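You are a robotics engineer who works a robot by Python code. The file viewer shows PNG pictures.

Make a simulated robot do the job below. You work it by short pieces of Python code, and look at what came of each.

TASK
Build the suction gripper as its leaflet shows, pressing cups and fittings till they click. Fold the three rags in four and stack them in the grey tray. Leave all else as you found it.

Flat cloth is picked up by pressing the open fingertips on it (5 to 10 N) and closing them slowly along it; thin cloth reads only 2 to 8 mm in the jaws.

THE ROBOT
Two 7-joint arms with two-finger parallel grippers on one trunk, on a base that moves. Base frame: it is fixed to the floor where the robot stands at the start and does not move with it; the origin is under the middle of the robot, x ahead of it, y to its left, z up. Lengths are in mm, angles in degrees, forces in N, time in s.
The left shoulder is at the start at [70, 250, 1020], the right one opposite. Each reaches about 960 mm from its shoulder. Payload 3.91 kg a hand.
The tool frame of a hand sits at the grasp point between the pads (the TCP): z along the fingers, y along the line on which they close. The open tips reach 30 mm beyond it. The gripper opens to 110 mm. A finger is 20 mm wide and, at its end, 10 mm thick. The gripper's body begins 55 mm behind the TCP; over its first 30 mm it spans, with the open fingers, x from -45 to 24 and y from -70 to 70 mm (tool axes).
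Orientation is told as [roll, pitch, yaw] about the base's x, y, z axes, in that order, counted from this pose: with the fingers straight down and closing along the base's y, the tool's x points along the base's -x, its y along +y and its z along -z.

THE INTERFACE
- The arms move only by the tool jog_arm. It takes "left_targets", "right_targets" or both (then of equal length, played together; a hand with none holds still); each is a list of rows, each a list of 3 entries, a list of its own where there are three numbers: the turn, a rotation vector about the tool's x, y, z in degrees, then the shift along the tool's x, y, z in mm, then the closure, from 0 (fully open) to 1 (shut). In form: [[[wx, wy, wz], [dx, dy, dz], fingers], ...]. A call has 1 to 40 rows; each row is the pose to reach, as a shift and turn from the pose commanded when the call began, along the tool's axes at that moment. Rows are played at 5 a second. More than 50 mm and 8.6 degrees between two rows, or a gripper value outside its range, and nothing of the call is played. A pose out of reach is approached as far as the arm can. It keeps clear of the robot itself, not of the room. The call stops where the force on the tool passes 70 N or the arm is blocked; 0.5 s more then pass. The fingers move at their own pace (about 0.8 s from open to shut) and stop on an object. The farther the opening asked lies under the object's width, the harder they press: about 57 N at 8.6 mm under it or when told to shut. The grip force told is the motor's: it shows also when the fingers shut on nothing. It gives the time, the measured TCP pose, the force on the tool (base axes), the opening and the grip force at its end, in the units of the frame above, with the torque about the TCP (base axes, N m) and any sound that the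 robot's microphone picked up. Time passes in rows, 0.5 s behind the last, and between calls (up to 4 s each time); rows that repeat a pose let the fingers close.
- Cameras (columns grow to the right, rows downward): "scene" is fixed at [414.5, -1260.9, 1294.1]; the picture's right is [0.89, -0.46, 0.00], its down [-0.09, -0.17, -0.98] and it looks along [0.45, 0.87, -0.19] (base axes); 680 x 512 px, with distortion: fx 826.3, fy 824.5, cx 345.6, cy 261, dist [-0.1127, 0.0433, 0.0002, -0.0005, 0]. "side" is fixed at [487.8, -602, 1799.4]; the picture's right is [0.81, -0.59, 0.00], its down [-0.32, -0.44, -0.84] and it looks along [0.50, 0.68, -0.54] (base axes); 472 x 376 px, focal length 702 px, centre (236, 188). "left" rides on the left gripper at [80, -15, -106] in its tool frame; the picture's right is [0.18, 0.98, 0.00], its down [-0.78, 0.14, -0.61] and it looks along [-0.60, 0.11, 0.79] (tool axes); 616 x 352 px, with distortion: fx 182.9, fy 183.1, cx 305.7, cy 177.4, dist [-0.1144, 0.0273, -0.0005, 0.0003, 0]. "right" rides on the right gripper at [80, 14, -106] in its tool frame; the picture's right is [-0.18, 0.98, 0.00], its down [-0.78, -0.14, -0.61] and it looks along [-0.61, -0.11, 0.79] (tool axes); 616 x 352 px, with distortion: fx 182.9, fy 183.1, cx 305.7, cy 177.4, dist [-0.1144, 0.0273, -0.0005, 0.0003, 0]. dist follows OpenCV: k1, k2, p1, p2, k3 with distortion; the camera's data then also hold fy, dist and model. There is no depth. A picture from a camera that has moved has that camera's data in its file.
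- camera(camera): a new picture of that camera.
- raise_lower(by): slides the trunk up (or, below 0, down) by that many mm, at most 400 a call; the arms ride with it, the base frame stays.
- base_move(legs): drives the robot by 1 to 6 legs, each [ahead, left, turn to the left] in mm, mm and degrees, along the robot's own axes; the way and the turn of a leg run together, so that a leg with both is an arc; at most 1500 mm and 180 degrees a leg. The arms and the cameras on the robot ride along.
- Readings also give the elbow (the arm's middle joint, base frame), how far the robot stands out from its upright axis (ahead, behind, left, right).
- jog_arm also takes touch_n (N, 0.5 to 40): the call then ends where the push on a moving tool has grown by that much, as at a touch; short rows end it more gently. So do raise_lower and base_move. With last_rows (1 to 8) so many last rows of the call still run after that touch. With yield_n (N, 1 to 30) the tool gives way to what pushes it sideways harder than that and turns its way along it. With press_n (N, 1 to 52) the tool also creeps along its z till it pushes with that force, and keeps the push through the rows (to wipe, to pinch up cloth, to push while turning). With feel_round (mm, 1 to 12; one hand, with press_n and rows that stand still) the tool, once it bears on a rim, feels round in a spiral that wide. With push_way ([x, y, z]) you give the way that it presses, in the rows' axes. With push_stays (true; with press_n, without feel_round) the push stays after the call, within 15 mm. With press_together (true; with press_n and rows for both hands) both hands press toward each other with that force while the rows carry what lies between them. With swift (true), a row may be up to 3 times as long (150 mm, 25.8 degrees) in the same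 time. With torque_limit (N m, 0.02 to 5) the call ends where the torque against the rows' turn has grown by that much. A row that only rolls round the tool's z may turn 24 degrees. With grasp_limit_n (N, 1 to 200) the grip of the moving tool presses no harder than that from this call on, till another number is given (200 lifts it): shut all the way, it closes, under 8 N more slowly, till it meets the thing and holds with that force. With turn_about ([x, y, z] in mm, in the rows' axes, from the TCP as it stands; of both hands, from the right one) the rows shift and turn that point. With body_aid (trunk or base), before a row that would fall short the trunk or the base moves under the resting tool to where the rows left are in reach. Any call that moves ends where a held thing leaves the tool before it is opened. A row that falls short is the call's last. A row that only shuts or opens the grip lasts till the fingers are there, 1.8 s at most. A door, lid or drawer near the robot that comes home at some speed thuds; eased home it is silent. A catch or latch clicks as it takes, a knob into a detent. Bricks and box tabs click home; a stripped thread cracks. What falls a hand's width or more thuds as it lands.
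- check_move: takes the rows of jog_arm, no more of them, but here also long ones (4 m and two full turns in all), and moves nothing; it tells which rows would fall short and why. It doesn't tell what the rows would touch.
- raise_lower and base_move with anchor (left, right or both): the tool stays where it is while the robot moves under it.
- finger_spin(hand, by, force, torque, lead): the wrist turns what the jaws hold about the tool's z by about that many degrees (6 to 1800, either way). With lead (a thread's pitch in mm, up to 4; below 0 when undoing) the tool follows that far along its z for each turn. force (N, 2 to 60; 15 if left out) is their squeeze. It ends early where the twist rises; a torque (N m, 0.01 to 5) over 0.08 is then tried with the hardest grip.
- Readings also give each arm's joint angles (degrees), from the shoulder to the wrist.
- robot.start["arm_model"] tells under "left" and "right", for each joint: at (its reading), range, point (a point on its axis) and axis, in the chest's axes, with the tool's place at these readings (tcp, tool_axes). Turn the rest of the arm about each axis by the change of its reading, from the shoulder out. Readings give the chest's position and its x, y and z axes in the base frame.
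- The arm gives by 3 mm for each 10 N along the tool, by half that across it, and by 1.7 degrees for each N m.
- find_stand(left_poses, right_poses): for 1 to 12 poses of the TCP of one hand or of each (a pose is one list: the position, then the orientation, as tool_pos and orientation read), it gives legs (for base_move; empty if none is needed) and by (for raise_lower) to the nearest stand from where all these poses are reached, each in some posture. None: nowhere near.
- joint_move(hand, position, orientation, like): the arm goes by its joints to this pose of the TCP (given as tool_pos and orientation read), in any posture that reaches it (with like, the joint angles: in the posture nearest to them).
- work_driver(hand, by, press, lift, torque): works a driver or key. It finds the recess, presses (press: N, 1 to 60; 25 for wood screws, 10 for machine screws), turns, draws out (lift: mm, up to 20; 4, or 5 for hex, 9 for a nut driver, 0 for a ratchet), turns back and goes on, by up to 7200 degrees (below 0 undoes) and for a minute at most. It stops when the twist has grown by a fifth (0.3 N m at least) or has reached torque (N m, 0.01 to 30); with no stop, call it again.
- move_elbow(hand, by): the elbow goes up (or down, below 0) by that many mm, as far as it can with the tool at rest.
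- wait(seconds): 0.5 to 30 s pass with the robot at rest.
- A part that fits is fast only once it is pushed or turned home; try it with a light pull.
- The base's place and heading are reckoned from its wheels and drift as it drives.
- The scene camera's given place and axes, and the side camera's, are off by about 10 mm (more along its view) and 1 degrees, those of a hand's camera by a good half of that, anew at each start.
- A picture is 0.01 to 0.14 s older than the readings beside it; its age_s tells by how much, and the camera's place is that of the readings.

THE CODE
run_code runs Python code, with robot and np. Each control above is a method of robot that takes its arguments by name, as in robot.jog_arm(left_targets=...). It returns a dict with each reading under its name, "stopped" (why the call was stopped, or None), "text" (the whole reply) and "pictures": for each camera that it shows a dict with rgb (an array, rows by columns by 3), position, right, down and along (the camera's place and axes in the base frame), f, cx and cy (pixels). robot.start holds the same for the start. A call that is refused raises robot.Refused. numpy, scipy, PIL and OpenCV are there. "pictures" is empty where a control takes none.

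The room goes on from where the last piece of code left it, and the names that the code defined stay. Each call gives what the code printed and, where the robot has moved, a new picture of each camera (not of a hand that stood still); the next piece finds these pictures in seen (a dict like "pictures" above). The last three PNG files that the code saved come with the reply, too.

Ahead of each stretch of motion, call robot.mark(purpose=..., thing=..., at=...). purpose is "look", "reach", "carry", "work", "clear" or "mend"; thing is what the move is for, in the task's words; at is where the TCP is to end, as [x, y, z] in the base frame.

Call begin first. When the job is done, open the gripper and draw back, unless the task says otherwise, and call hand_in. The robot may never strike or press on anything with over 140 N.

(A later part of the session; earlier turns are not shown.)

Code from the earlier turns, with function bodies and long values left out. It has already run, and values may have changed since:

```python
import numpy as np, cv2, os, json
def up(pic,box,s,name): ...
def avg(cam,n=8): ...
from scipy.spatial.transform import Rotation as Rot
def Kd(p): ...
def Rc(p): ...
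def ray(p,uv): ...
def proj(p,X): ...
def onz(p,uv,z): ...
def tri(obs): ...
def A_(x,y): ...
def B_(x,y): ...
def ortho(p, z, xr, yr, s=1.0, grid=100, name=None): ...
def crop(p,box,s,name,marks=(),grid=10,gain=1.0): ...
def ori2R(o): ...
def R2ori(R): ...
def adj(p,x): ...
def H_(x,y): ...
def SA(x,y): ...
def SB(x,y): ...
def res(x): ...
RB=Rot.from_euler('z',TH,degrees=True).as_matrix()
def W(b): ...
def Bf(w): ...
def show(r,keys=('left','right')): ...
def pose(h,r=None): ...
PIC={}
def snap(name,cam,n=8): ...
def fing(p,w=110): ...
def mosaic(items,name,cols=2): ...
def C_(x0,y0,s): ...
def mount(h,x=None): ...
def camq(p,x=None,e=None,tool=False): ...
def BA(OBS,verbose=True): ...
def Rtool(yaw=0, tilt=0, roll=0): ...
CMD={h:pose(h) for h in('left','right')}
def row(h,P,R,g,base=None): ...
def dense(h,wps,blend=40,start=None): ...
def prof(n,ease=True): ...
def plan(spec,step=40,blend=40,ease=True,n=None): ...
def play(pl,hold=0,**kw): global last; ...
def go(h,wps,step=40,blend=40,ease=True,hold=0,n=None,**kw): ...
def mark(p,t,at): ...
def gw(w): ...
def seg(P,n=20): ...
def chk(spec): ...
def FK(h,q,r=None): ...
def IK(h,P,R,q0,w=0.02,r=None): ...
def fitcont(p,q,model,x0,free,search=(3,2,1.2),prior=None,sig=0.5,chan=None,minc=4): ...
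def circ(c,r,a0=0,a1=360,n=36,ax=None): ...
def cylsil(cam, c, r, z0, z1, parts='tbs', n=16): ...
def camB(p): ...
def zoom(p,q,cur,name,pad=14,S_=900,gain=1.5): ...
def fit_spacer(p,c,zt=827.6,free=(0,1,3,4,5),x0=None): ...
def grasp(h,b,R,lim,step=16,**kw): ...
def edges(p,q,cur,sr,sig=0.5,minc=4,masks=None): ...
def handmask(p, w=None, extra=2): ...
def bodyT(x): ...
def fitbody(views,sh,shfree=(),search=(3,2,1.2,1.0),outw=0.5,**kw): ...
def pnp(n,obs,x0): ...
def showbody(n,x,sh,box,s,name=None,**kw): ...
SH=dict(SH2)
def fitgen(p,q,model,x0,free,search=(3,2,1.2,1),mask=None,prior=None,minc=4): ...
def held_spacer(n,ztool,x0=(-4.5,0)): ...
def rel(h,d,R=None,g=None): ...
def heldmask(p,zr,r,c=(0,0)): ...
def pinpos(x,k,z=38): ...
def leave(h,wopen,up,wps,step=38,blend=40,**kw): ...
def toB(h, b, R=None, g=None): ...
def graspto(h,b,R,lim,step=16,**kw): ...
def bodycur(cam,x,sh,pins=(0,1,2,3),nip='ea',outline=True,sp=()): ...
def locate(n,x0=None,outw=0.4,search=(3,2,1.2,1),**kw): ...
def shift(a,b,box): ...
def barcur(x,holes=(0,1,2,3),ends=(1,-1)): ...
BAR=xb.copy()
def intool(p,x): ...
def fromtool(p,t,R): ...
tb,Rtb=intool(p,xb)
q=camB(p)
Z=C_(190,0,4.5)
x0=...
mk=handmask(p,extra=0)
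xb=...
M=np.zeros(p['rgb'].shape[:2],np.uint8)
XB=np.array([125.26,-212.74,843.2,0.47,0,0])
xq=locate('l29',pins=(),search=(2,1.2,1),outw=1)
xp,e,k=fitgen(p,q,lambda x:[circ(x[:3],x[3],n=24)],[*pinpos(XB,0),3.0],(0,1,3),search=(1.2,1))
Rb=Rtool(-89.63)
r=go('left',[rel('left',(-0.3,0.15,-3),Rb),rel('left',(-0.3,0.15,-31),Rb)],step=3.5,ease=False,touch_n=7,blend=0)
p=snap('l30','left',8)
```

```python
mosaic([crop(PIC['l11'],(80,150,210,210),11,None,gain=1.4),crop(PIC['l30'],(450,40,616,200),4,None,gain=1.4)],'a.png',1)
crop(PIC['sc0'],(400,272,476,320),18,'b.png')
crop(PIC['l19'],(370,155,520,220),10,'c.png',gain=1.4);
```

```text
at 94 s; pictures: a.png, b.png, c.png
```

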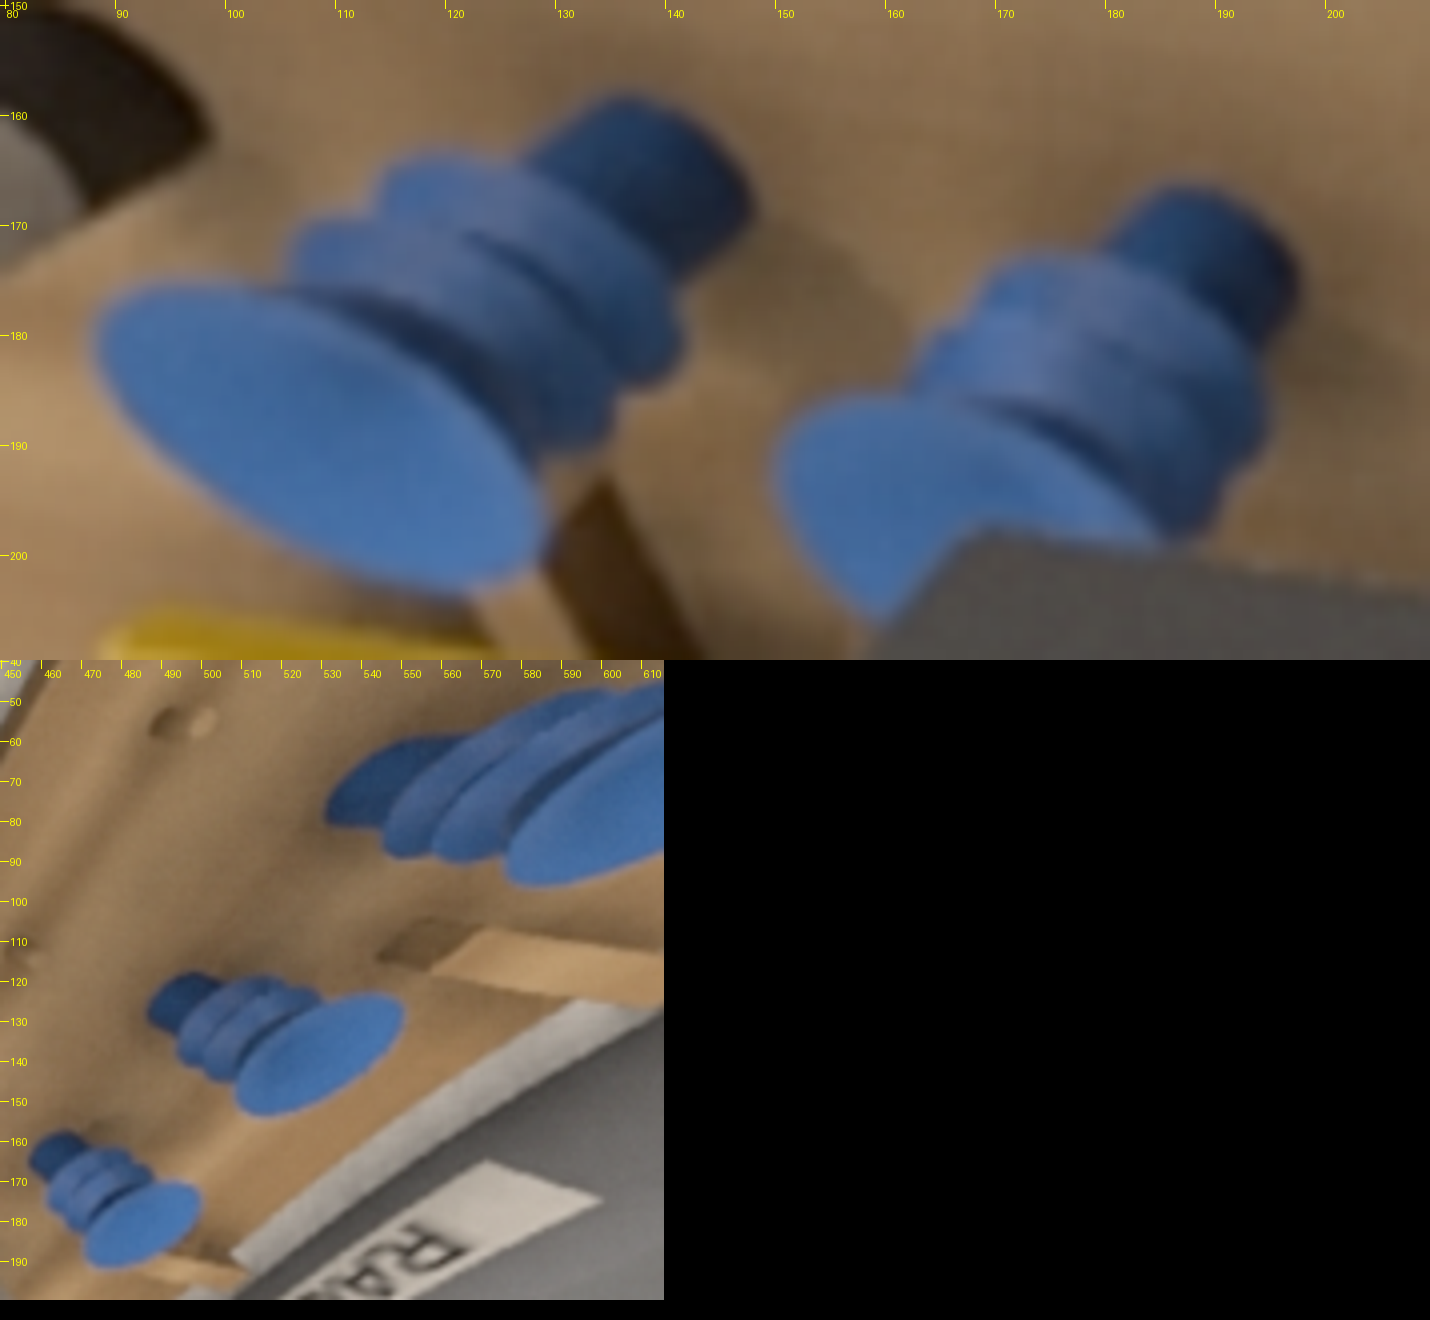

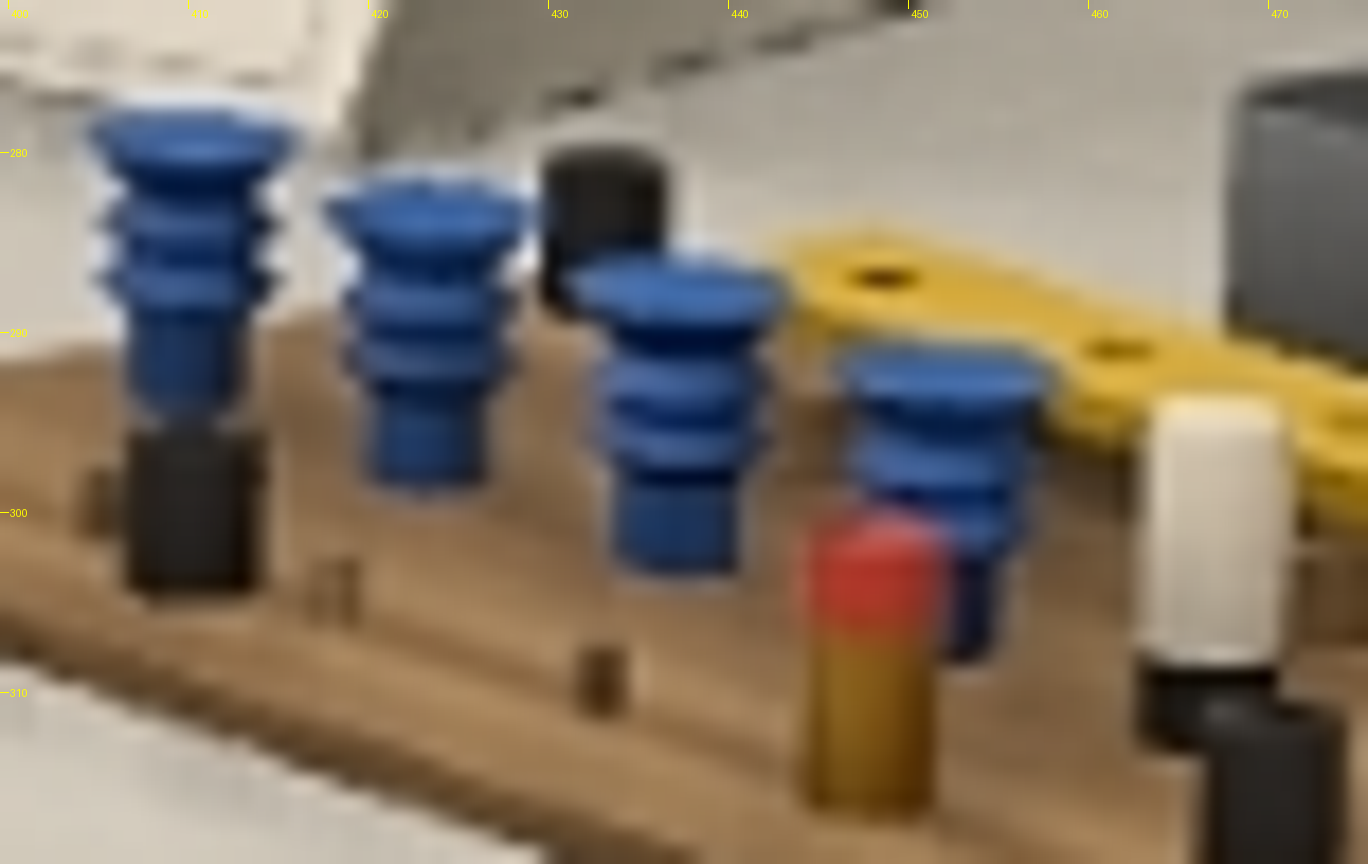

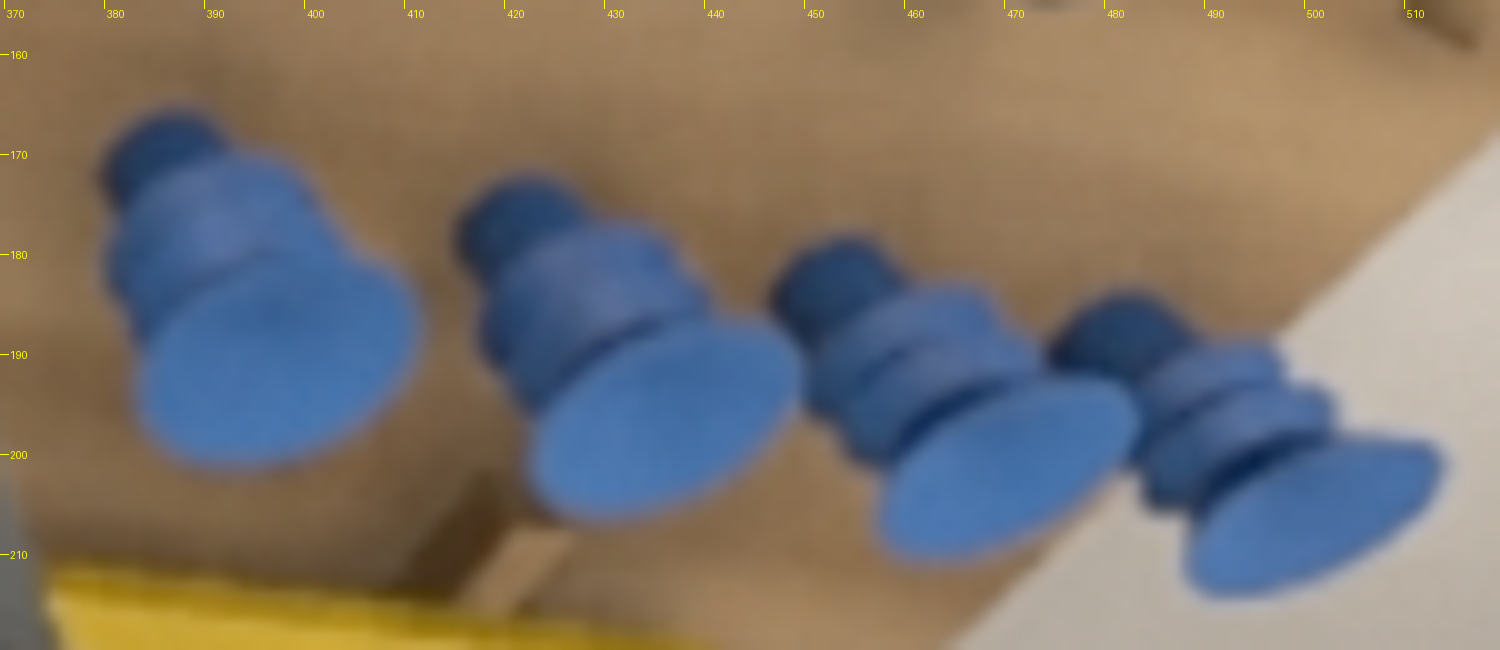

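```python
def cupcur(cam,x,parts='lsr',lip=(0,360)):
    # x: top centre (3), -, tilt x, tilt y, lip R, stem R, height, ridge R, ridge depth
    R,t=bodyT(x); c=(cam-t)@R; a=np.degrees(np.arctan2(-c[1],-c[0])); out=[]
    if 'l' in parts: out.append(circ([0,0,0],x[6],a+lip[0],a+lip[1],40))
    if 'f' in parts: out+=[circ([0,0,0],x[6],a-55,a+55,20),circ([0,0,0],x[6],a+130,a+230,16)]
    if 's' in parts: out.append(circ([0,0,-x[8]],x[7],a+125,a+235,16))
    if 'r' in parts: out.append(circ([0,0,-x[10]],x[9],a+105,a+255,20))
    return [o@R.T+t for o in out]
for n,cs in (('l19',[(340,-212),(339,-162)]),('l11',[(340,-212)]),('l10',[(340,-220),(340,-171),(340,-121)])):
    p=PIC[n];q=camB(p)
    for c in cs:
        x,e,k=fitgen(p,q,lambda x:cupcur(q['position'],x),[*c,848,0,0,0,15,8,37,12,20],(0,1,6,7,8,9,10),search=(3,2,1.5,1),mask=handmask(p)); print(n,x,e,k)
mark('reach','cup 1',W([340,-212,864]))
r=leave('left',46,52,[(W([330,-212,938]),Rtool(-90)),(W([340,-212,905]),Rtool(-90))],blend=[22,25],step=38)
p=snap('l31','left',12);q=camB(p)
x,e,k=fitgen(p,q,lambda x:cupcur(q['position'],x),[340,-212,848,0,0,0,15,8,37,12,20],(0,1,6,7,8,9,10),search=(3,2,1.5,1),mask=handmask(p)); print(x,e,k)
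crop(p,(240,0,400,200),6,'a.png',[proj(q,c) for c in cupcur(q['position'],x)],gain=1.3);
```

```text
l19 [ 340.52 -209.65  848.      0.      0.      0.     15.13    7.63   35.92   12.29   20.73] 0.15 0.96
l19 [ 340.8  -159.15  848.      0.      0.      0.     15.38    7.65   36.28   11.82   21.09] 0.17 1.0
l11 [ 336.23 -210.    848.      0.      0.      0.     14.66    7.82   35.04   11.93   19.96] 0.22 1.0
l10 [ 339.05 -218.36  848.      0.      0.      0.     14.85    7.16   35.94   11.88   20.17] 0.18 0.99
l10 [ 338.88 -169.37  848.      0.      0.      0.     14.95    8.02   34.83   11.93   20.61] 0.13 0.95
l10 [ 338.77 -120.02  848.      0.      0.      0.     14.99    7.5    35.93   12.14   20.56] 0.14 0.8
["left joints allow a turn about the tool's z of: [120.0, -230.0]"]
t 96.5 stopped None
left B [ 340.2  -212.11  904.  ] ori [-0.1, 0.0, -82.7] F [0.2, -0.5, 0.1] T [0.07, 0.04, 0.0] w 45.6 g 0.0 elbowB [  70.09   45.78 1071.9 ] q [99.8, 40.7, -93.2, 88.2, 97.1, -93.4, -42.6]
[ 338.63 -211.8   848.      0.      0.      0.     14.9    11.24   25.23   12.23   22.07] 0.21 0.93
at 96 s; pictures: scene, left, side, a.png
```

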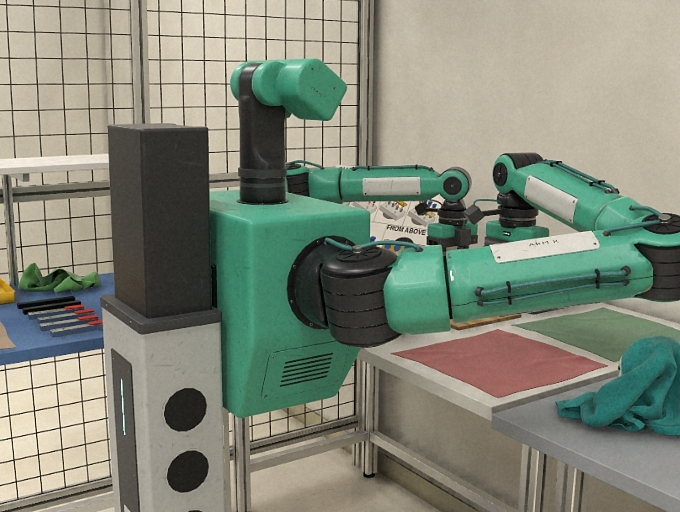

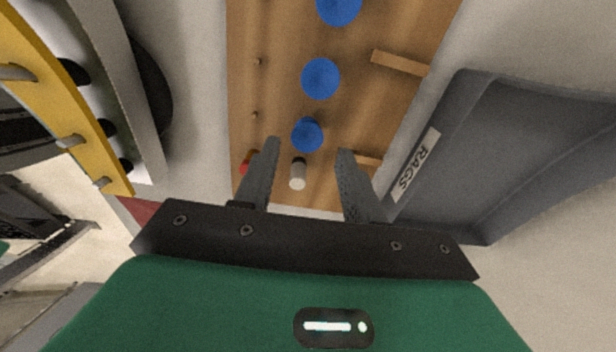

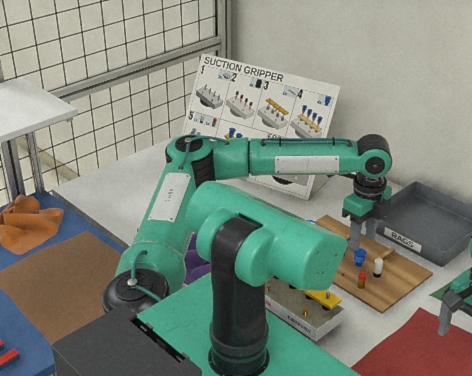

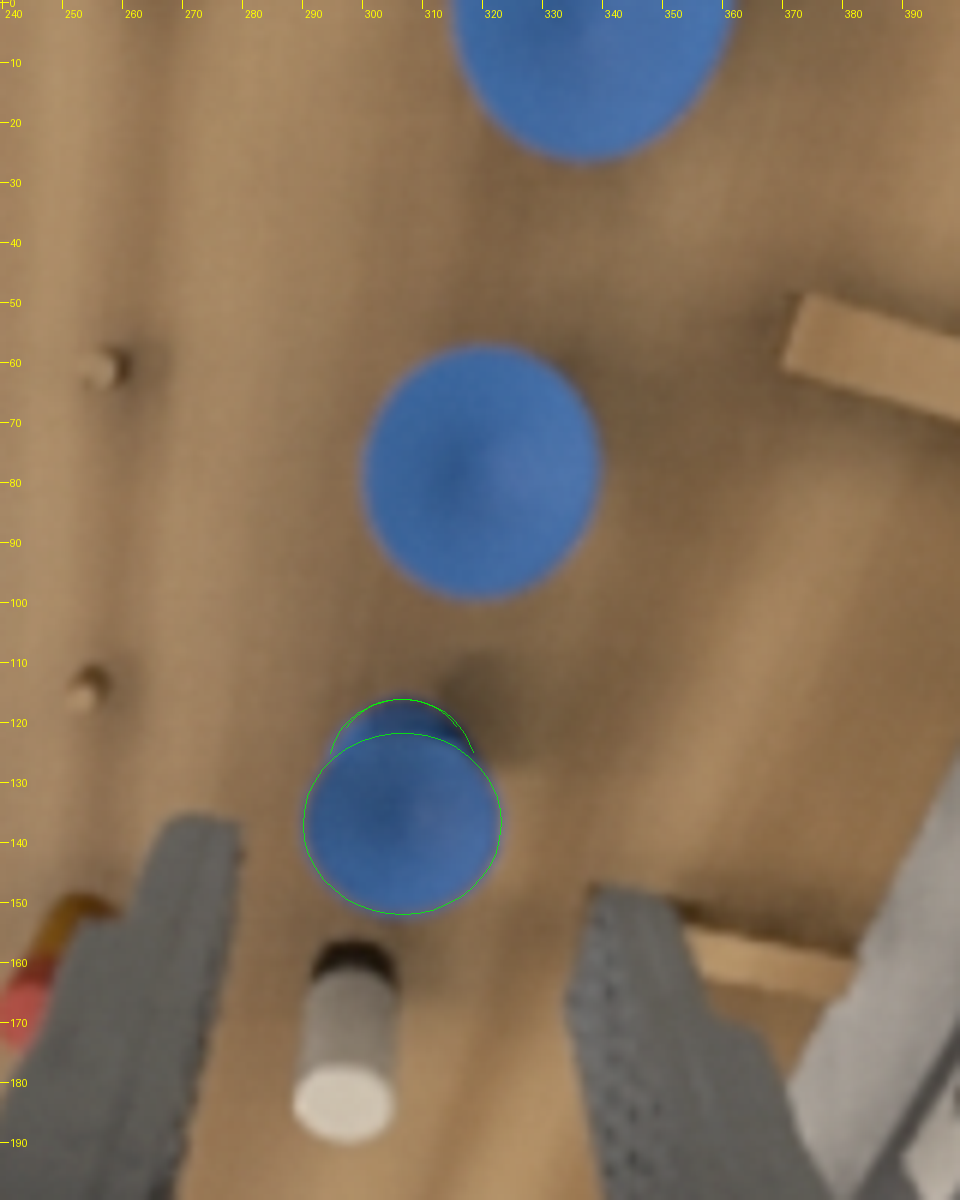

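```python
CUP=np.array([0,0,0,0,0,0,15,7.7,36,12,20.5])
def fitcup(n,top,free=(0,1,2),parts='l',search=(3,2,1.2,1),x0=None):
    p=PIC[n];q=camB(p); x=CUP.copy() if x0 is None else x0.copy(); x[:3]=top
    return fitgen(p,q,lambda x:cupcur(q['position'],x,parts),x,free,search=search,mask=handmask(p,extra=1))
for c in ((339,-212),(339,-162)): print(fitcup('l31',[*c,847]))
x,_,_=fitcup('l31',[339,-212,847])
r=graspto('left',[x[0],x[1],862.5],Rtool(-90),40)
p=snap('l32','left',8); q=camB(p); print(fitcup('l32',x[:3],parts='f'))
crop(p,(260,110,360,200),10,'a.png',gain=1.3);
```

```text
(array([ 338.75, -212.29,  846.93,    0.  ,    0.  ,    0.  ,   15.  ,    7.7 ,   36.  ,   12.  ,   20.5 ]), 0.2, 0.93)
(array([ 338.85, -161.97,  848.56,    0.  ,    0.  ,    0.  ,   15.  ,    7.7 ,   36.  ,   12.  ,   20.5 ]), 0.09, 1.0)
["left joints allow a turn about the tool's z of: [130.0, -210.0]"]
t 100.2 stopped None
left B [ 338.41 -212.69  862.8 ] ori [-0.5, -0.1, -83.0] F [0.1, -0.4, 0.0] T [0.06, 0.01, 0.0] w 27.4 g 35.9 elbowB [  71.62   47.5  1057.  ] q [97.3, 40.9, -95.4, 89.0, 95.7, -89.7, -42.6]
(array([ 338.03, -212.76,  848.53,    0.  ,    0.  ,    0.  ,   15.  ,    7.7 ,   36.  ,   12.  ,   20.5 ]), 0.24, 0.69)
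at 100 s; pictures: scene, left, side, a.png
```

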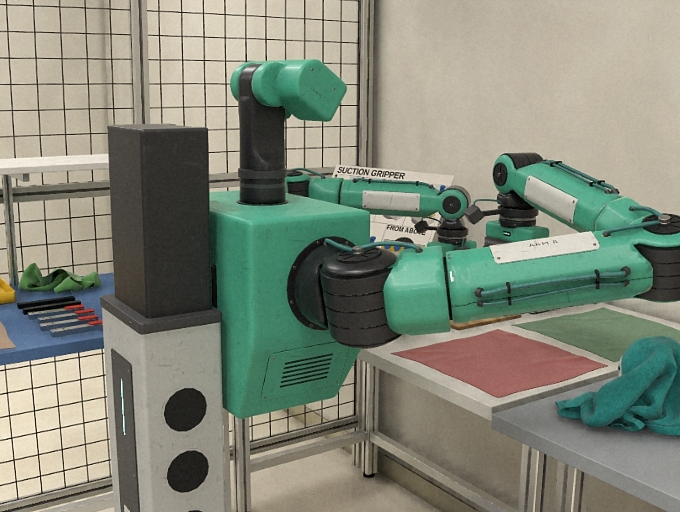

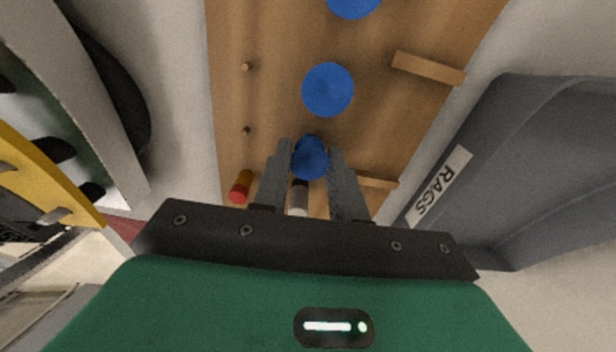

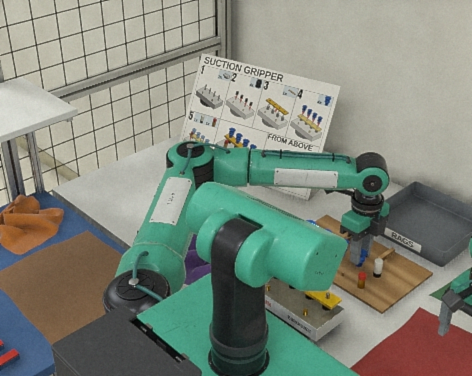

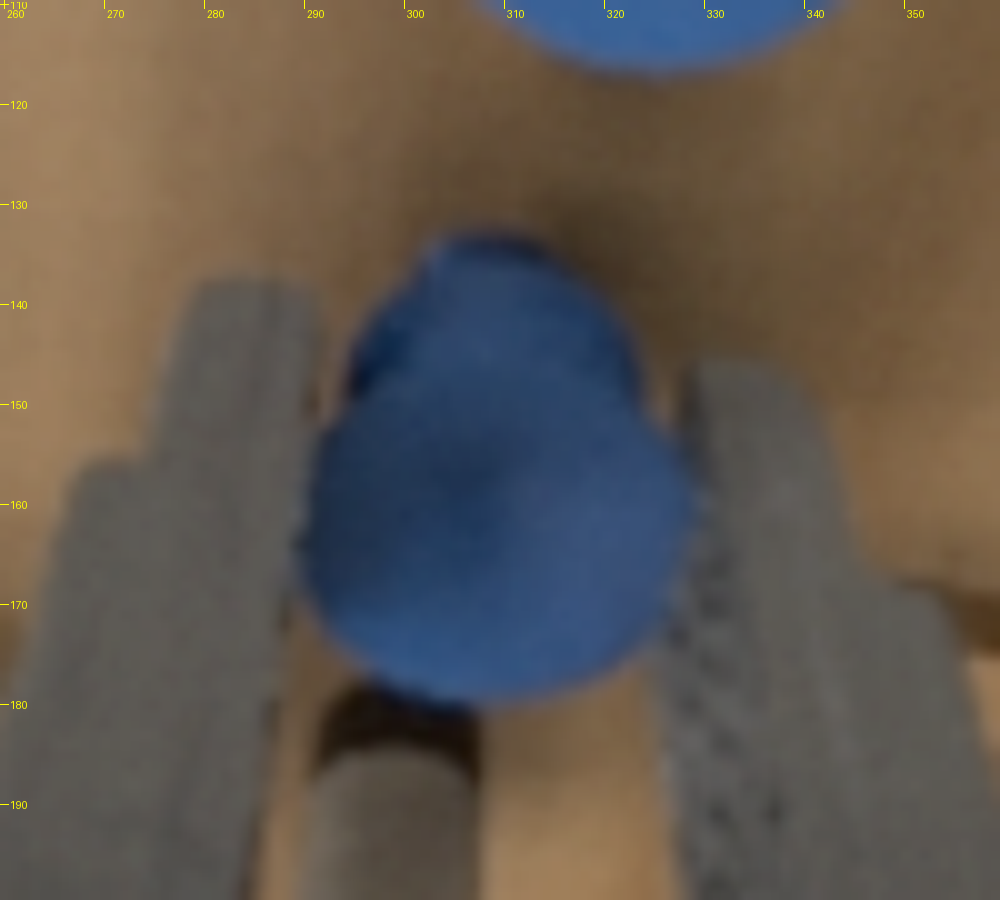

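```python
mark('carry','cup 1',W([145,-280,921]))
r=go('left',[rel('left',(0,0,95)),(W([150,-280,966]),Rtool(-90)),(W([145.2,-280,950]),Rtool(-90))],step=34,blend=[45,8])
p=snap('l33','left',16); crop(p,(250,0,400,210),6,'a.png',gain=1.3); crop(p,(280,110,340,190),14,'b.png',gain=1.5);
```

```text
["left joints allow a turn about the tool's z of: [160.0, -190.0]"]
t 103.4 stopped None
left B [ 145.64 -279.36  950.4 ] ori [-0.3, 0.1, -83.0] F [0.0, -0.3, 0.3] T [0.04, 0.01, 0.0] w 27.7 g 37.7 elbowB [  37.57   73.97 1106.1 ] q [107.1, 46.0, -89.2, 121.8, 107.2, -95.0, -13.6]
at 103 s; pictures: scene, left, side, a.png, b.png
```

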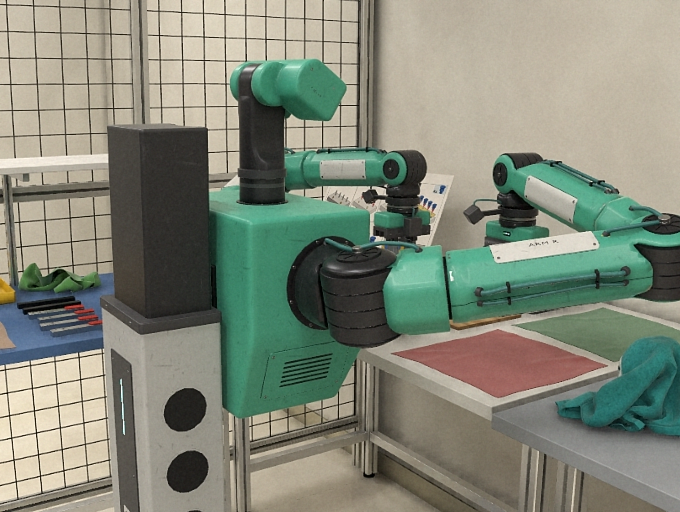

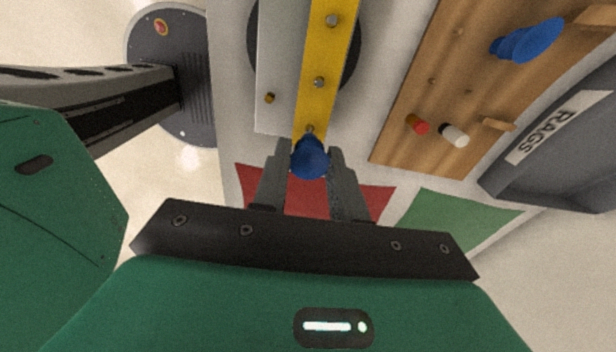

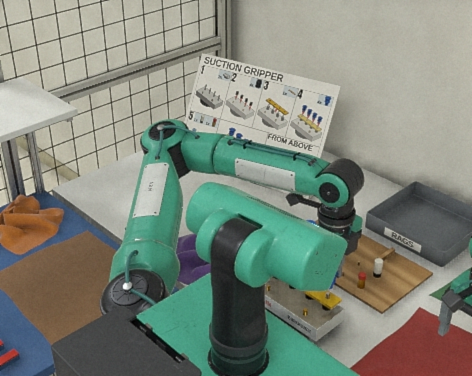

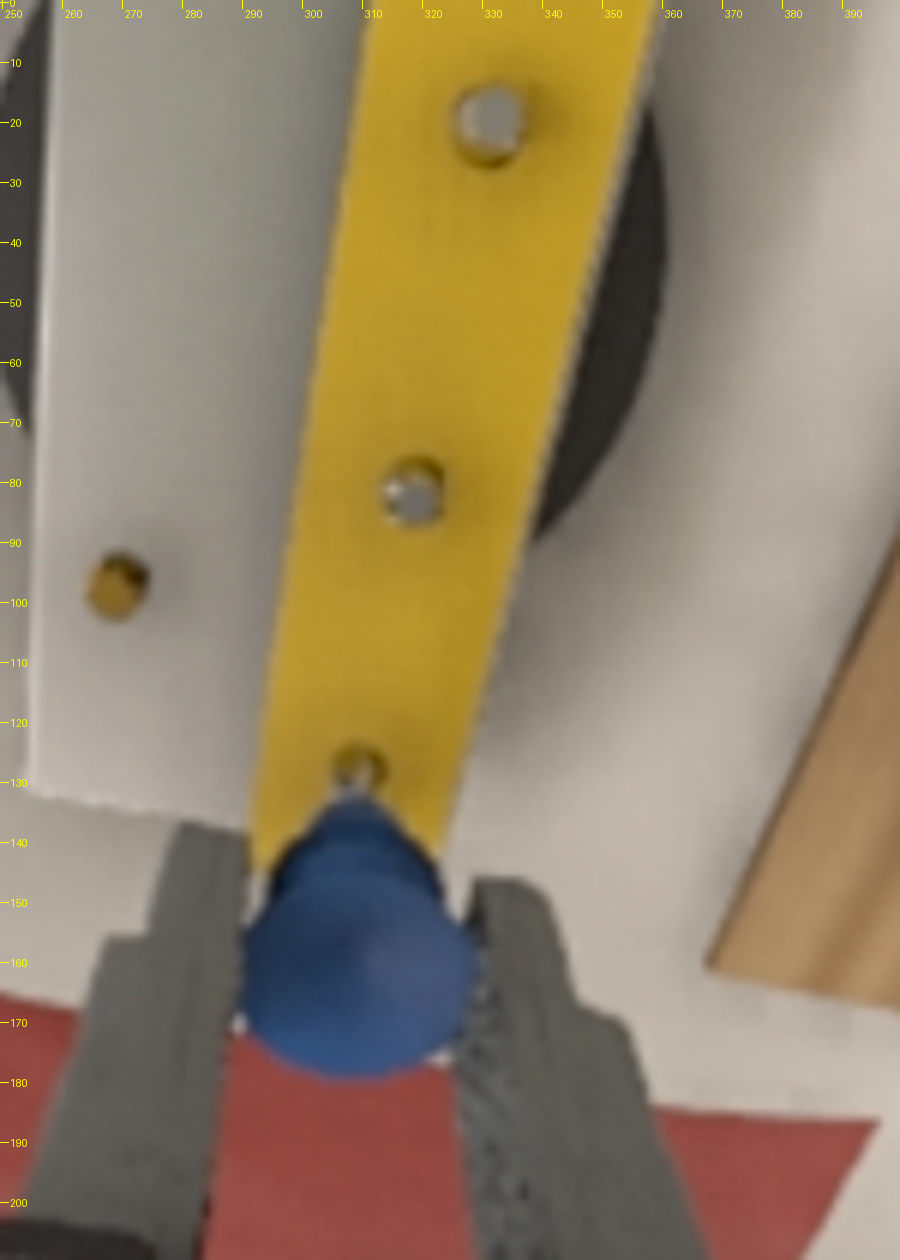

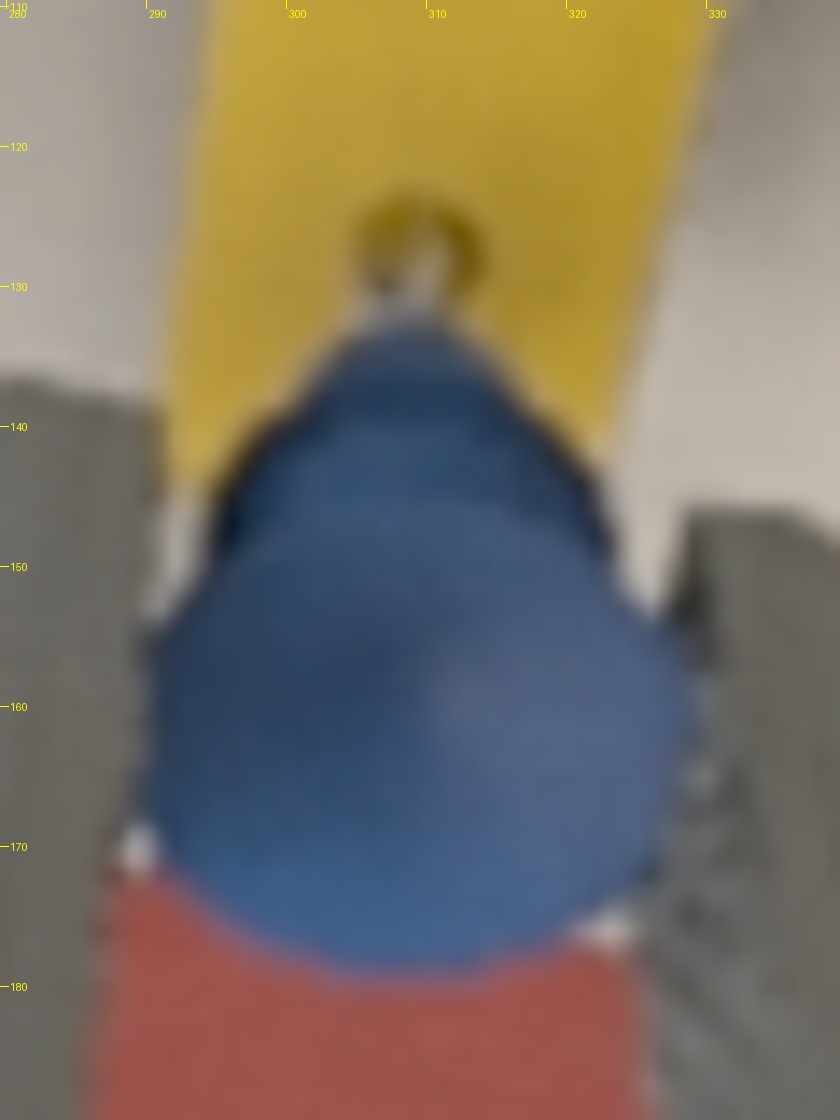

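```python
def heldcur(cam,x):
    R,t=bodyT(x); c=(cam-t)@R; a=np.degrees(np.arctan2(-c[1],-c[0]))
    out=[circ([0,0,0],x[6],a-55,a+55,24),circ([0,0,0],x[6],a+112,a+135,5),circ([0,0,0],x[6],a+225,a+248,5),circ([0,0,-x[8]],x[7],a+128,a+232,20),circ([0,0,-x[10]],x[9],a+105,a+138,8),circ([0,0,-x[10]],x[9],a+222,a+255,8)]
    return [o@R.T+t for o in out]
def heldcup(n,zt,free=(0,1,4,5)):
    p=PIC[n];q=camB(p); x=CUP.copy(); x[:3]=Bf(p['tp']+p['tR']@np.array([0,0,zt]))
    x,e,k=fitgen(p,q,lambda x:heldcur(q['position'],x),x,free,search=(3,2,1.2,1))
    R,t=bodyT(x); return x,e,k,t+R@np.array([0,0,-36])
def toprow(cam,x,pins,arcs):
    # x: centre of the bar's top, yaw
    R,t=bodyT(x); c=(cam-t)@R; out=[]
    for k in pins: out.append(circ([0,67.5-45*k,x[6]],x[7],n=20))
    for k in arcs:
        d=np.array([0,67.5-45*k])-c[:2]; a=np.degrees(np.arctan2(d[1],d[0])); out.append(circ([0,67.5-45*k,0],4.5,a+100,a+260,14))
    out+=[np.linspace([s*17.1,-88,0],[s*17.1,88,0],40) for s in(-1,1)]
    return [o@R.T+t for o in out]
def fitrow(n,pins,arcs,free=(0,1,2,3)):
    p=PIC[n];q=camB(p); mk=handmask(p)|p['held']
    x,e,k=fitgen(p,q,lambda x:toprow(q['position'],x,pins,arcs),[144.4,-212.5,870,0.45,0,0,11.5,3.4],free,search=(3,2,1.2,1),mask=mk)
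    R,t=bodyT(x); return x,e,k,[np.array([0,67.5-45*k,11.5])@R.T+t for k in range(4)]
p=PIC['l33'];q=camB(p); p['held']=heldmask(p,(15,),15)|heldmask(p,(15,36),12)|heldmask(p,(36,51),8)
for n in('l32','l33'):
    for fr in ((0,1),(0,1,4,5),(0,1,2,4,5)): print(n,heldcup(n,14.8,fr))
xc=heldcup('l33',14.8)[0]
for fr in ((0,1,2,3),(0,1,2,3,7)):
    xr,e,k,PP=fitrow('l33',(1,2),(1,2,3),fr); print(xr,e,k,PP[3])
crop(p,(280,0,370,190),7,'a.png',[proj(q,c) for c in toprow(q['position'],xr,(1,2),(1,2,3))+heldcur(q['position'],xc)],gain=1.3);
```

```text
l32 (array([ 338.26, -212.88,  848.  ,    0.  ,    0.  ,    0.  ,   15.  ,    7.7 ,   36.  ,   12.  ,   20.5 ]), 0.33, 0.94, array([ 338.26, -212.88,  812.  ]))
l32 (array([ 338.19, -213.19,  848.  ,    0.  ,    0.89,   -0.2 ,   15.  ,    7.7 ,   36.  ,   12.  ,   20.5 ]), 0.31, 0.96, array([ 338.32, -212.63,  812.01]))
l32 (array([ 338.11, -212.8 ,  848.46,    0.  ,    0.58,   -0.35,   15.  ,    7.7 ,   36.  ,   12.  ,   20.5 ]), 0.3, 0.96, array([ 338.33, -212.44,  812.47]))
l33 (array([ 145.51, -279.32,  935.6 ,    0.  ,    0.  ,    0.  ,   15.  ,    7.7 ,   36.  ,   12.  ,   20.5 ]), 0.29, 0.99, array([ 145.51, -279.32,  899.6 ]))
l33 (array([ 145.37, -279.35,  935.6 ,    0.  ,    0.07,   -0.54,   15.  ,    7.7 ,   36.  ,   12.  ,   20.5 ]), 0.27, 0.99, array([ 145.71, -279.3 ,  899.6 ]))
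l33 (array([ 145.38, -279.83,  935.05,    0.  ,    0.57,   -0.69,   15.  ,    7.7 ,   36.  ,   12.  ,   20.5 ]), 0.21, 0.99, array([ 145.82, -279.47,  899.06]))
[ 145.76 -211.67  868.88    0.88    0.      0.     11.5     3.4 ] 0.35 0.67 [ 146.8  -279.16  880.38]
[ 145.74 -211.6   868.98    0.9     0.      0.     11.5     3.56] 0.37 0.69 [ 146.8  -279.09  880.48]
at 103 s; pictures: a.png
```

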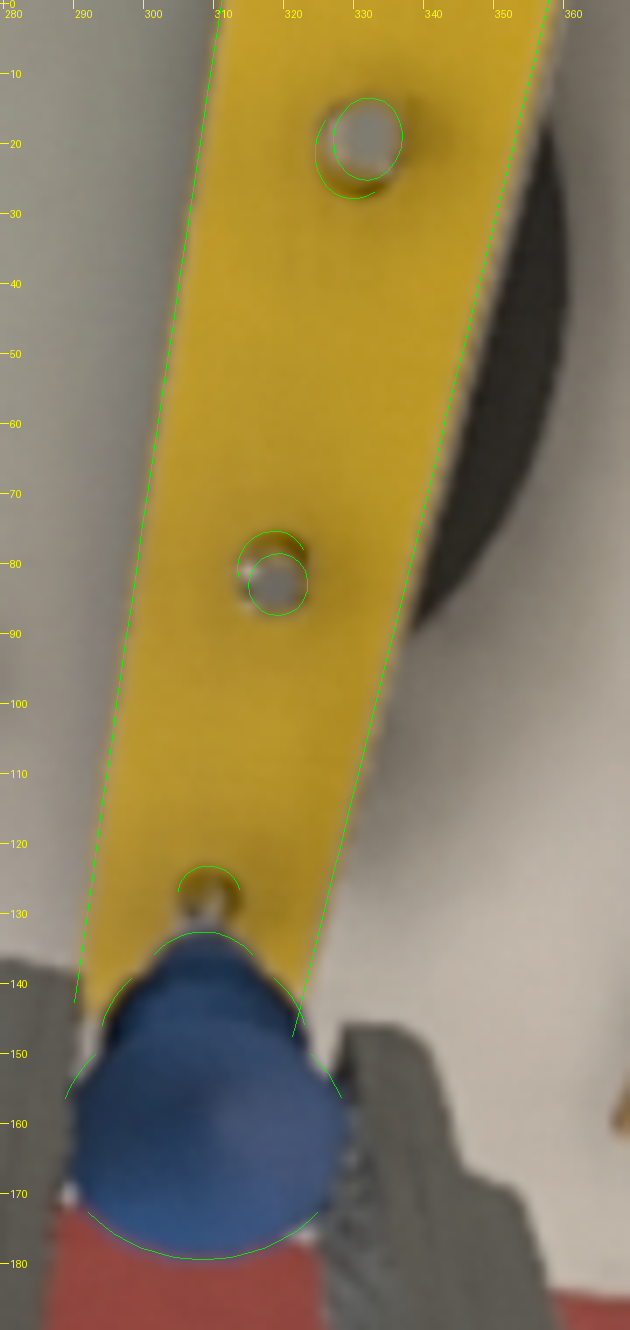

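```python
r=go('left',[rel('left',(0.9,0.1,-4)),rel('left',(0.9,0.1,-32))],step=4,ease=False,touch_n=5,blend=0)
p=snap('l34','left',8); print(heldcup('l34',14.8)); crop(p,(260,90,360,190),8,'a.png',gain=1.4);
```

```text
["left joints allow a turn about the tool's z of: [160.0, -190.0]", "stopped in row 7 (left hand): the force on the tool changed by as much as was asked; the commanded pose now lies on the row's line, as far along as the tool got"]
t 105.4 stopped stopped in row 7 (left hand): the force on the tool changed by as much as was asked; the commanded pose now lies on the row's line, as far along as the tool got
left B [ 146.59 -278.97  932.1 ] ori [-0.4, 0.1, -83.0] F [-1.6, -0.1, -1.1] T [-0.02, 0.06, 0.01] w 27.7 g 38.4 elbowB [  38.66   74.64 1099.  ] q [105.9, 46.2, -90.9, 122.5, 105.2, -93.2, -13.7]
(array([ 146.48, -279.27,  917.3 ,    0.  ,    1.46,   -0.03,   15.  ,    7.7 ,   36.  ,   12.  ,   20.5 ]), 0.31, 0.97, array([ 146.5 , -278.35,  881.31]))
at 105 s; pictures: scene, left, side, a.png
```

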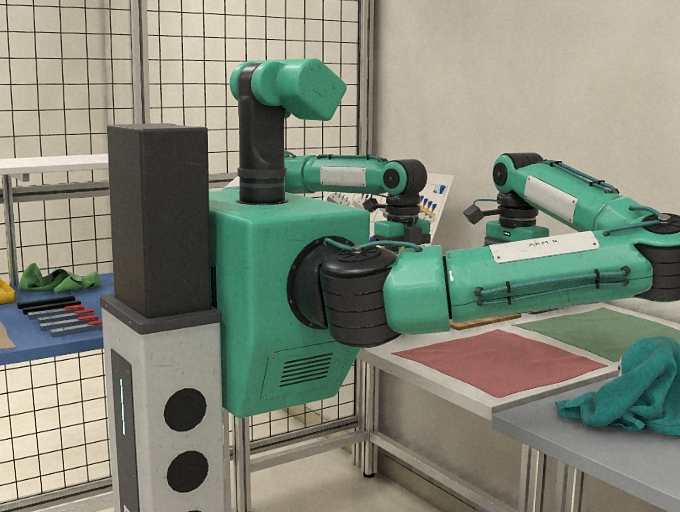

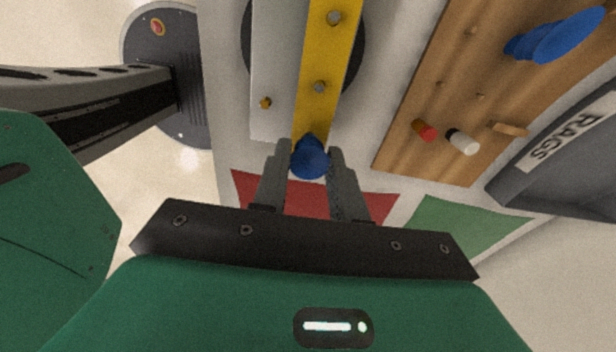

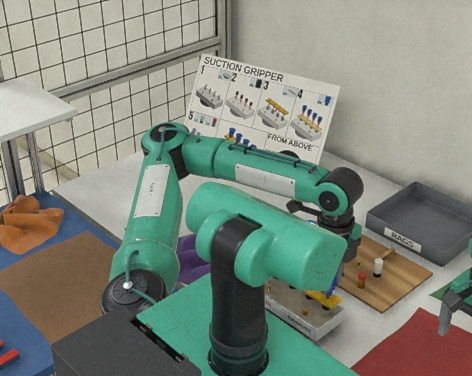

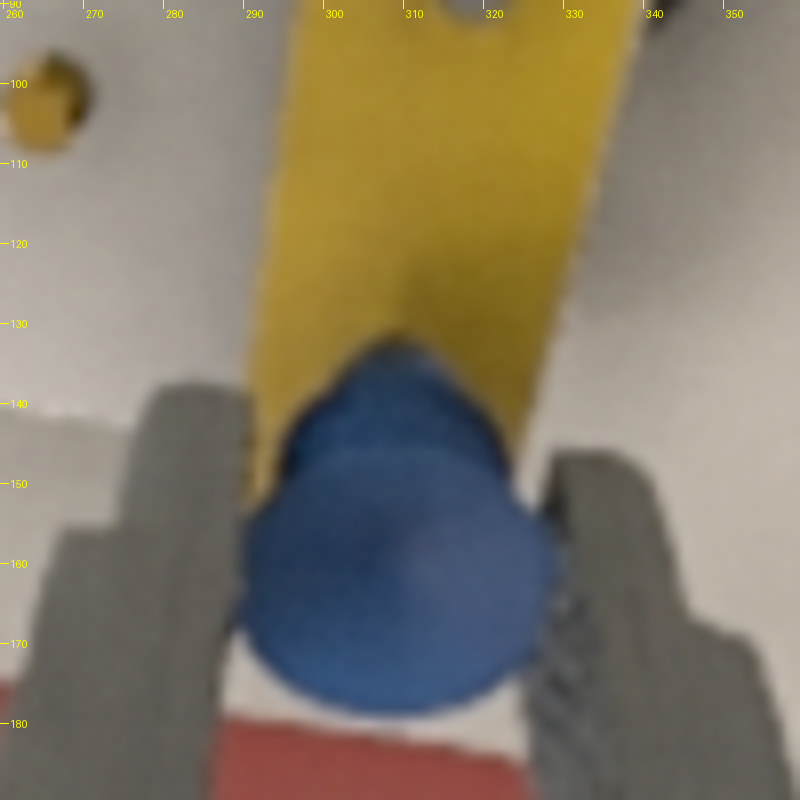

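```python
CMD['left']=(CMD['left'][0],Rtool(-90))
r=go('left',[rel('left',(-0.4,0.3,-1)),rel('left',(-0.4,0.3,-16))],step=1.5,ease=False,touch_n=15,blend=0)
p=snap('l35','left',8); print(heldcup('l35',14.8)); crop(p,(260,90,360,190),8,'a.png',gain=1.4);
```

```text
["left joints allow a turn about the tool's z of: [160.0, -190.0]", "stopped in row 11 (left hand): the force on the tool changed by as much as was asked; the commanded pose now lies on the row's line, as far along as the tool got"]
t 108.2 stopped stopped in row 11 (left hand): the force on the tool changed by as much as was asked; the commanded pose now lies on the row's line, as far along as the tool got
left B [ 145.88 -278.98  923.6 ] ori [-0.3, 0.1, -83.0] F [0.9, 0.1, 2.7] T [-0.01, 0.07, 0.0] w 27.7 g 38.0 elbowB [  39.91   75.8  1094.  ] q [105.0, 46.3, -91.1, 123.1, 104.0, -92.7, -13.4]
(array([ 145.75, -278.94,  908.8 ,    0.  ,   -0.11,   -0.26,   15.  ,    7.7 ,   36.  ,   12.  ,   20.5 ]), 0.23, 0.99, array([ 145.91, -279.01,  872.8 ]))
at 108 s; pictures: scene, left, side, a.png
```

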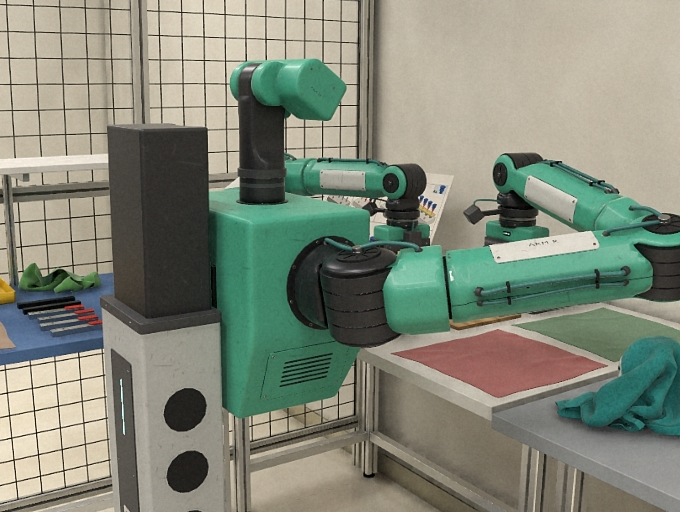

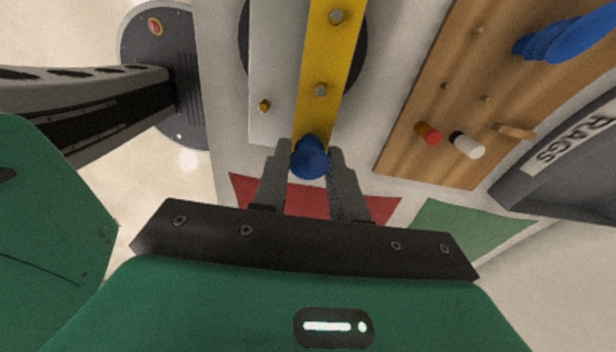

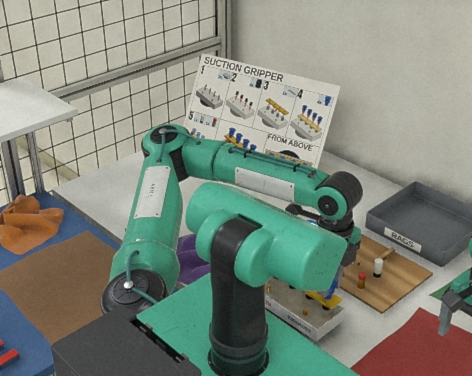

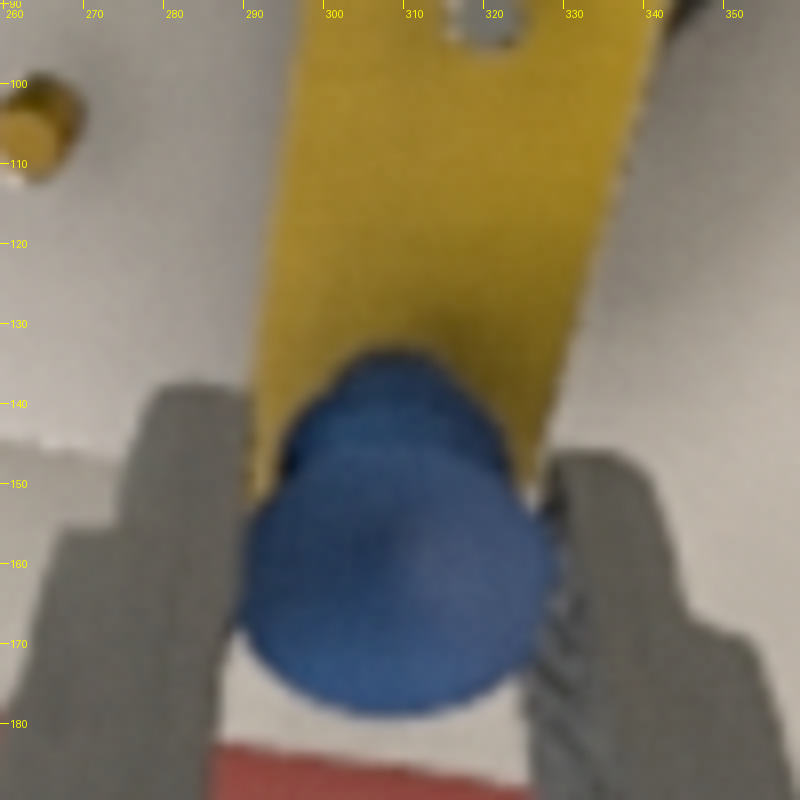

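```python
CMD['left']=(CMD['left'][0],Rtool(-90))
r=go('left',[rel('left',(0.2,0,-18))],step=2,ease=False,touch_n=32,blend=0)
p=snap('l36','left',8); print(heldcup('l36',14.8)); print(heldcup('l36',14.8,(0,1,2))); crop(p,(260,90,360,190),8,'a.png',gain=1.4);
```

```text
["left joints allow a turn about the tool's z of: [160.0, -190.0]", 'heard: snap', "stopped in row 10 (left hand): the force on the tool changed by as much as was asked; the commanded pose now lies on the row's line, as far along as the tool got"]
t 110.7 stopped stopped in row 10 (left hand): the force on the tool changed by as much as was asked; the commanded pose now lies on the row's line, as far along as the tool got
left B [ 147.2  -278.95  922.  ] ori [-0.1, 0.1, -82.9] F [2.4, -1.3, 1.8] T [0.0, -0.06, 0.05] w 27.7 g 37.9 elbowB [  39.8    75.71 1092.2 ] q [104.5, 46.4, -90.7, 123.1, 103.6, -92.8, -13.4]
(array([ 147.02, -279.01,  907.2 ,    0.  ,    0.01,   -0.46,   15.  ,    7.7 ,   36.  ,   12.  ,   20.5 ]), 0.23, 1.0, array([ 147.31, -279.  ,  871.2 ]))
(array([ 147.19, -279.05,  907.15,    0.  ,    0.  ,    0.  ,   15.  ,    7.7 ,   36.  ,   12.  ,   20.5 ]), 0.21, 1.0, array([ 147.19, -279.05,  871.15]))
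at 111 s; pictures: scene, side, a.png
```

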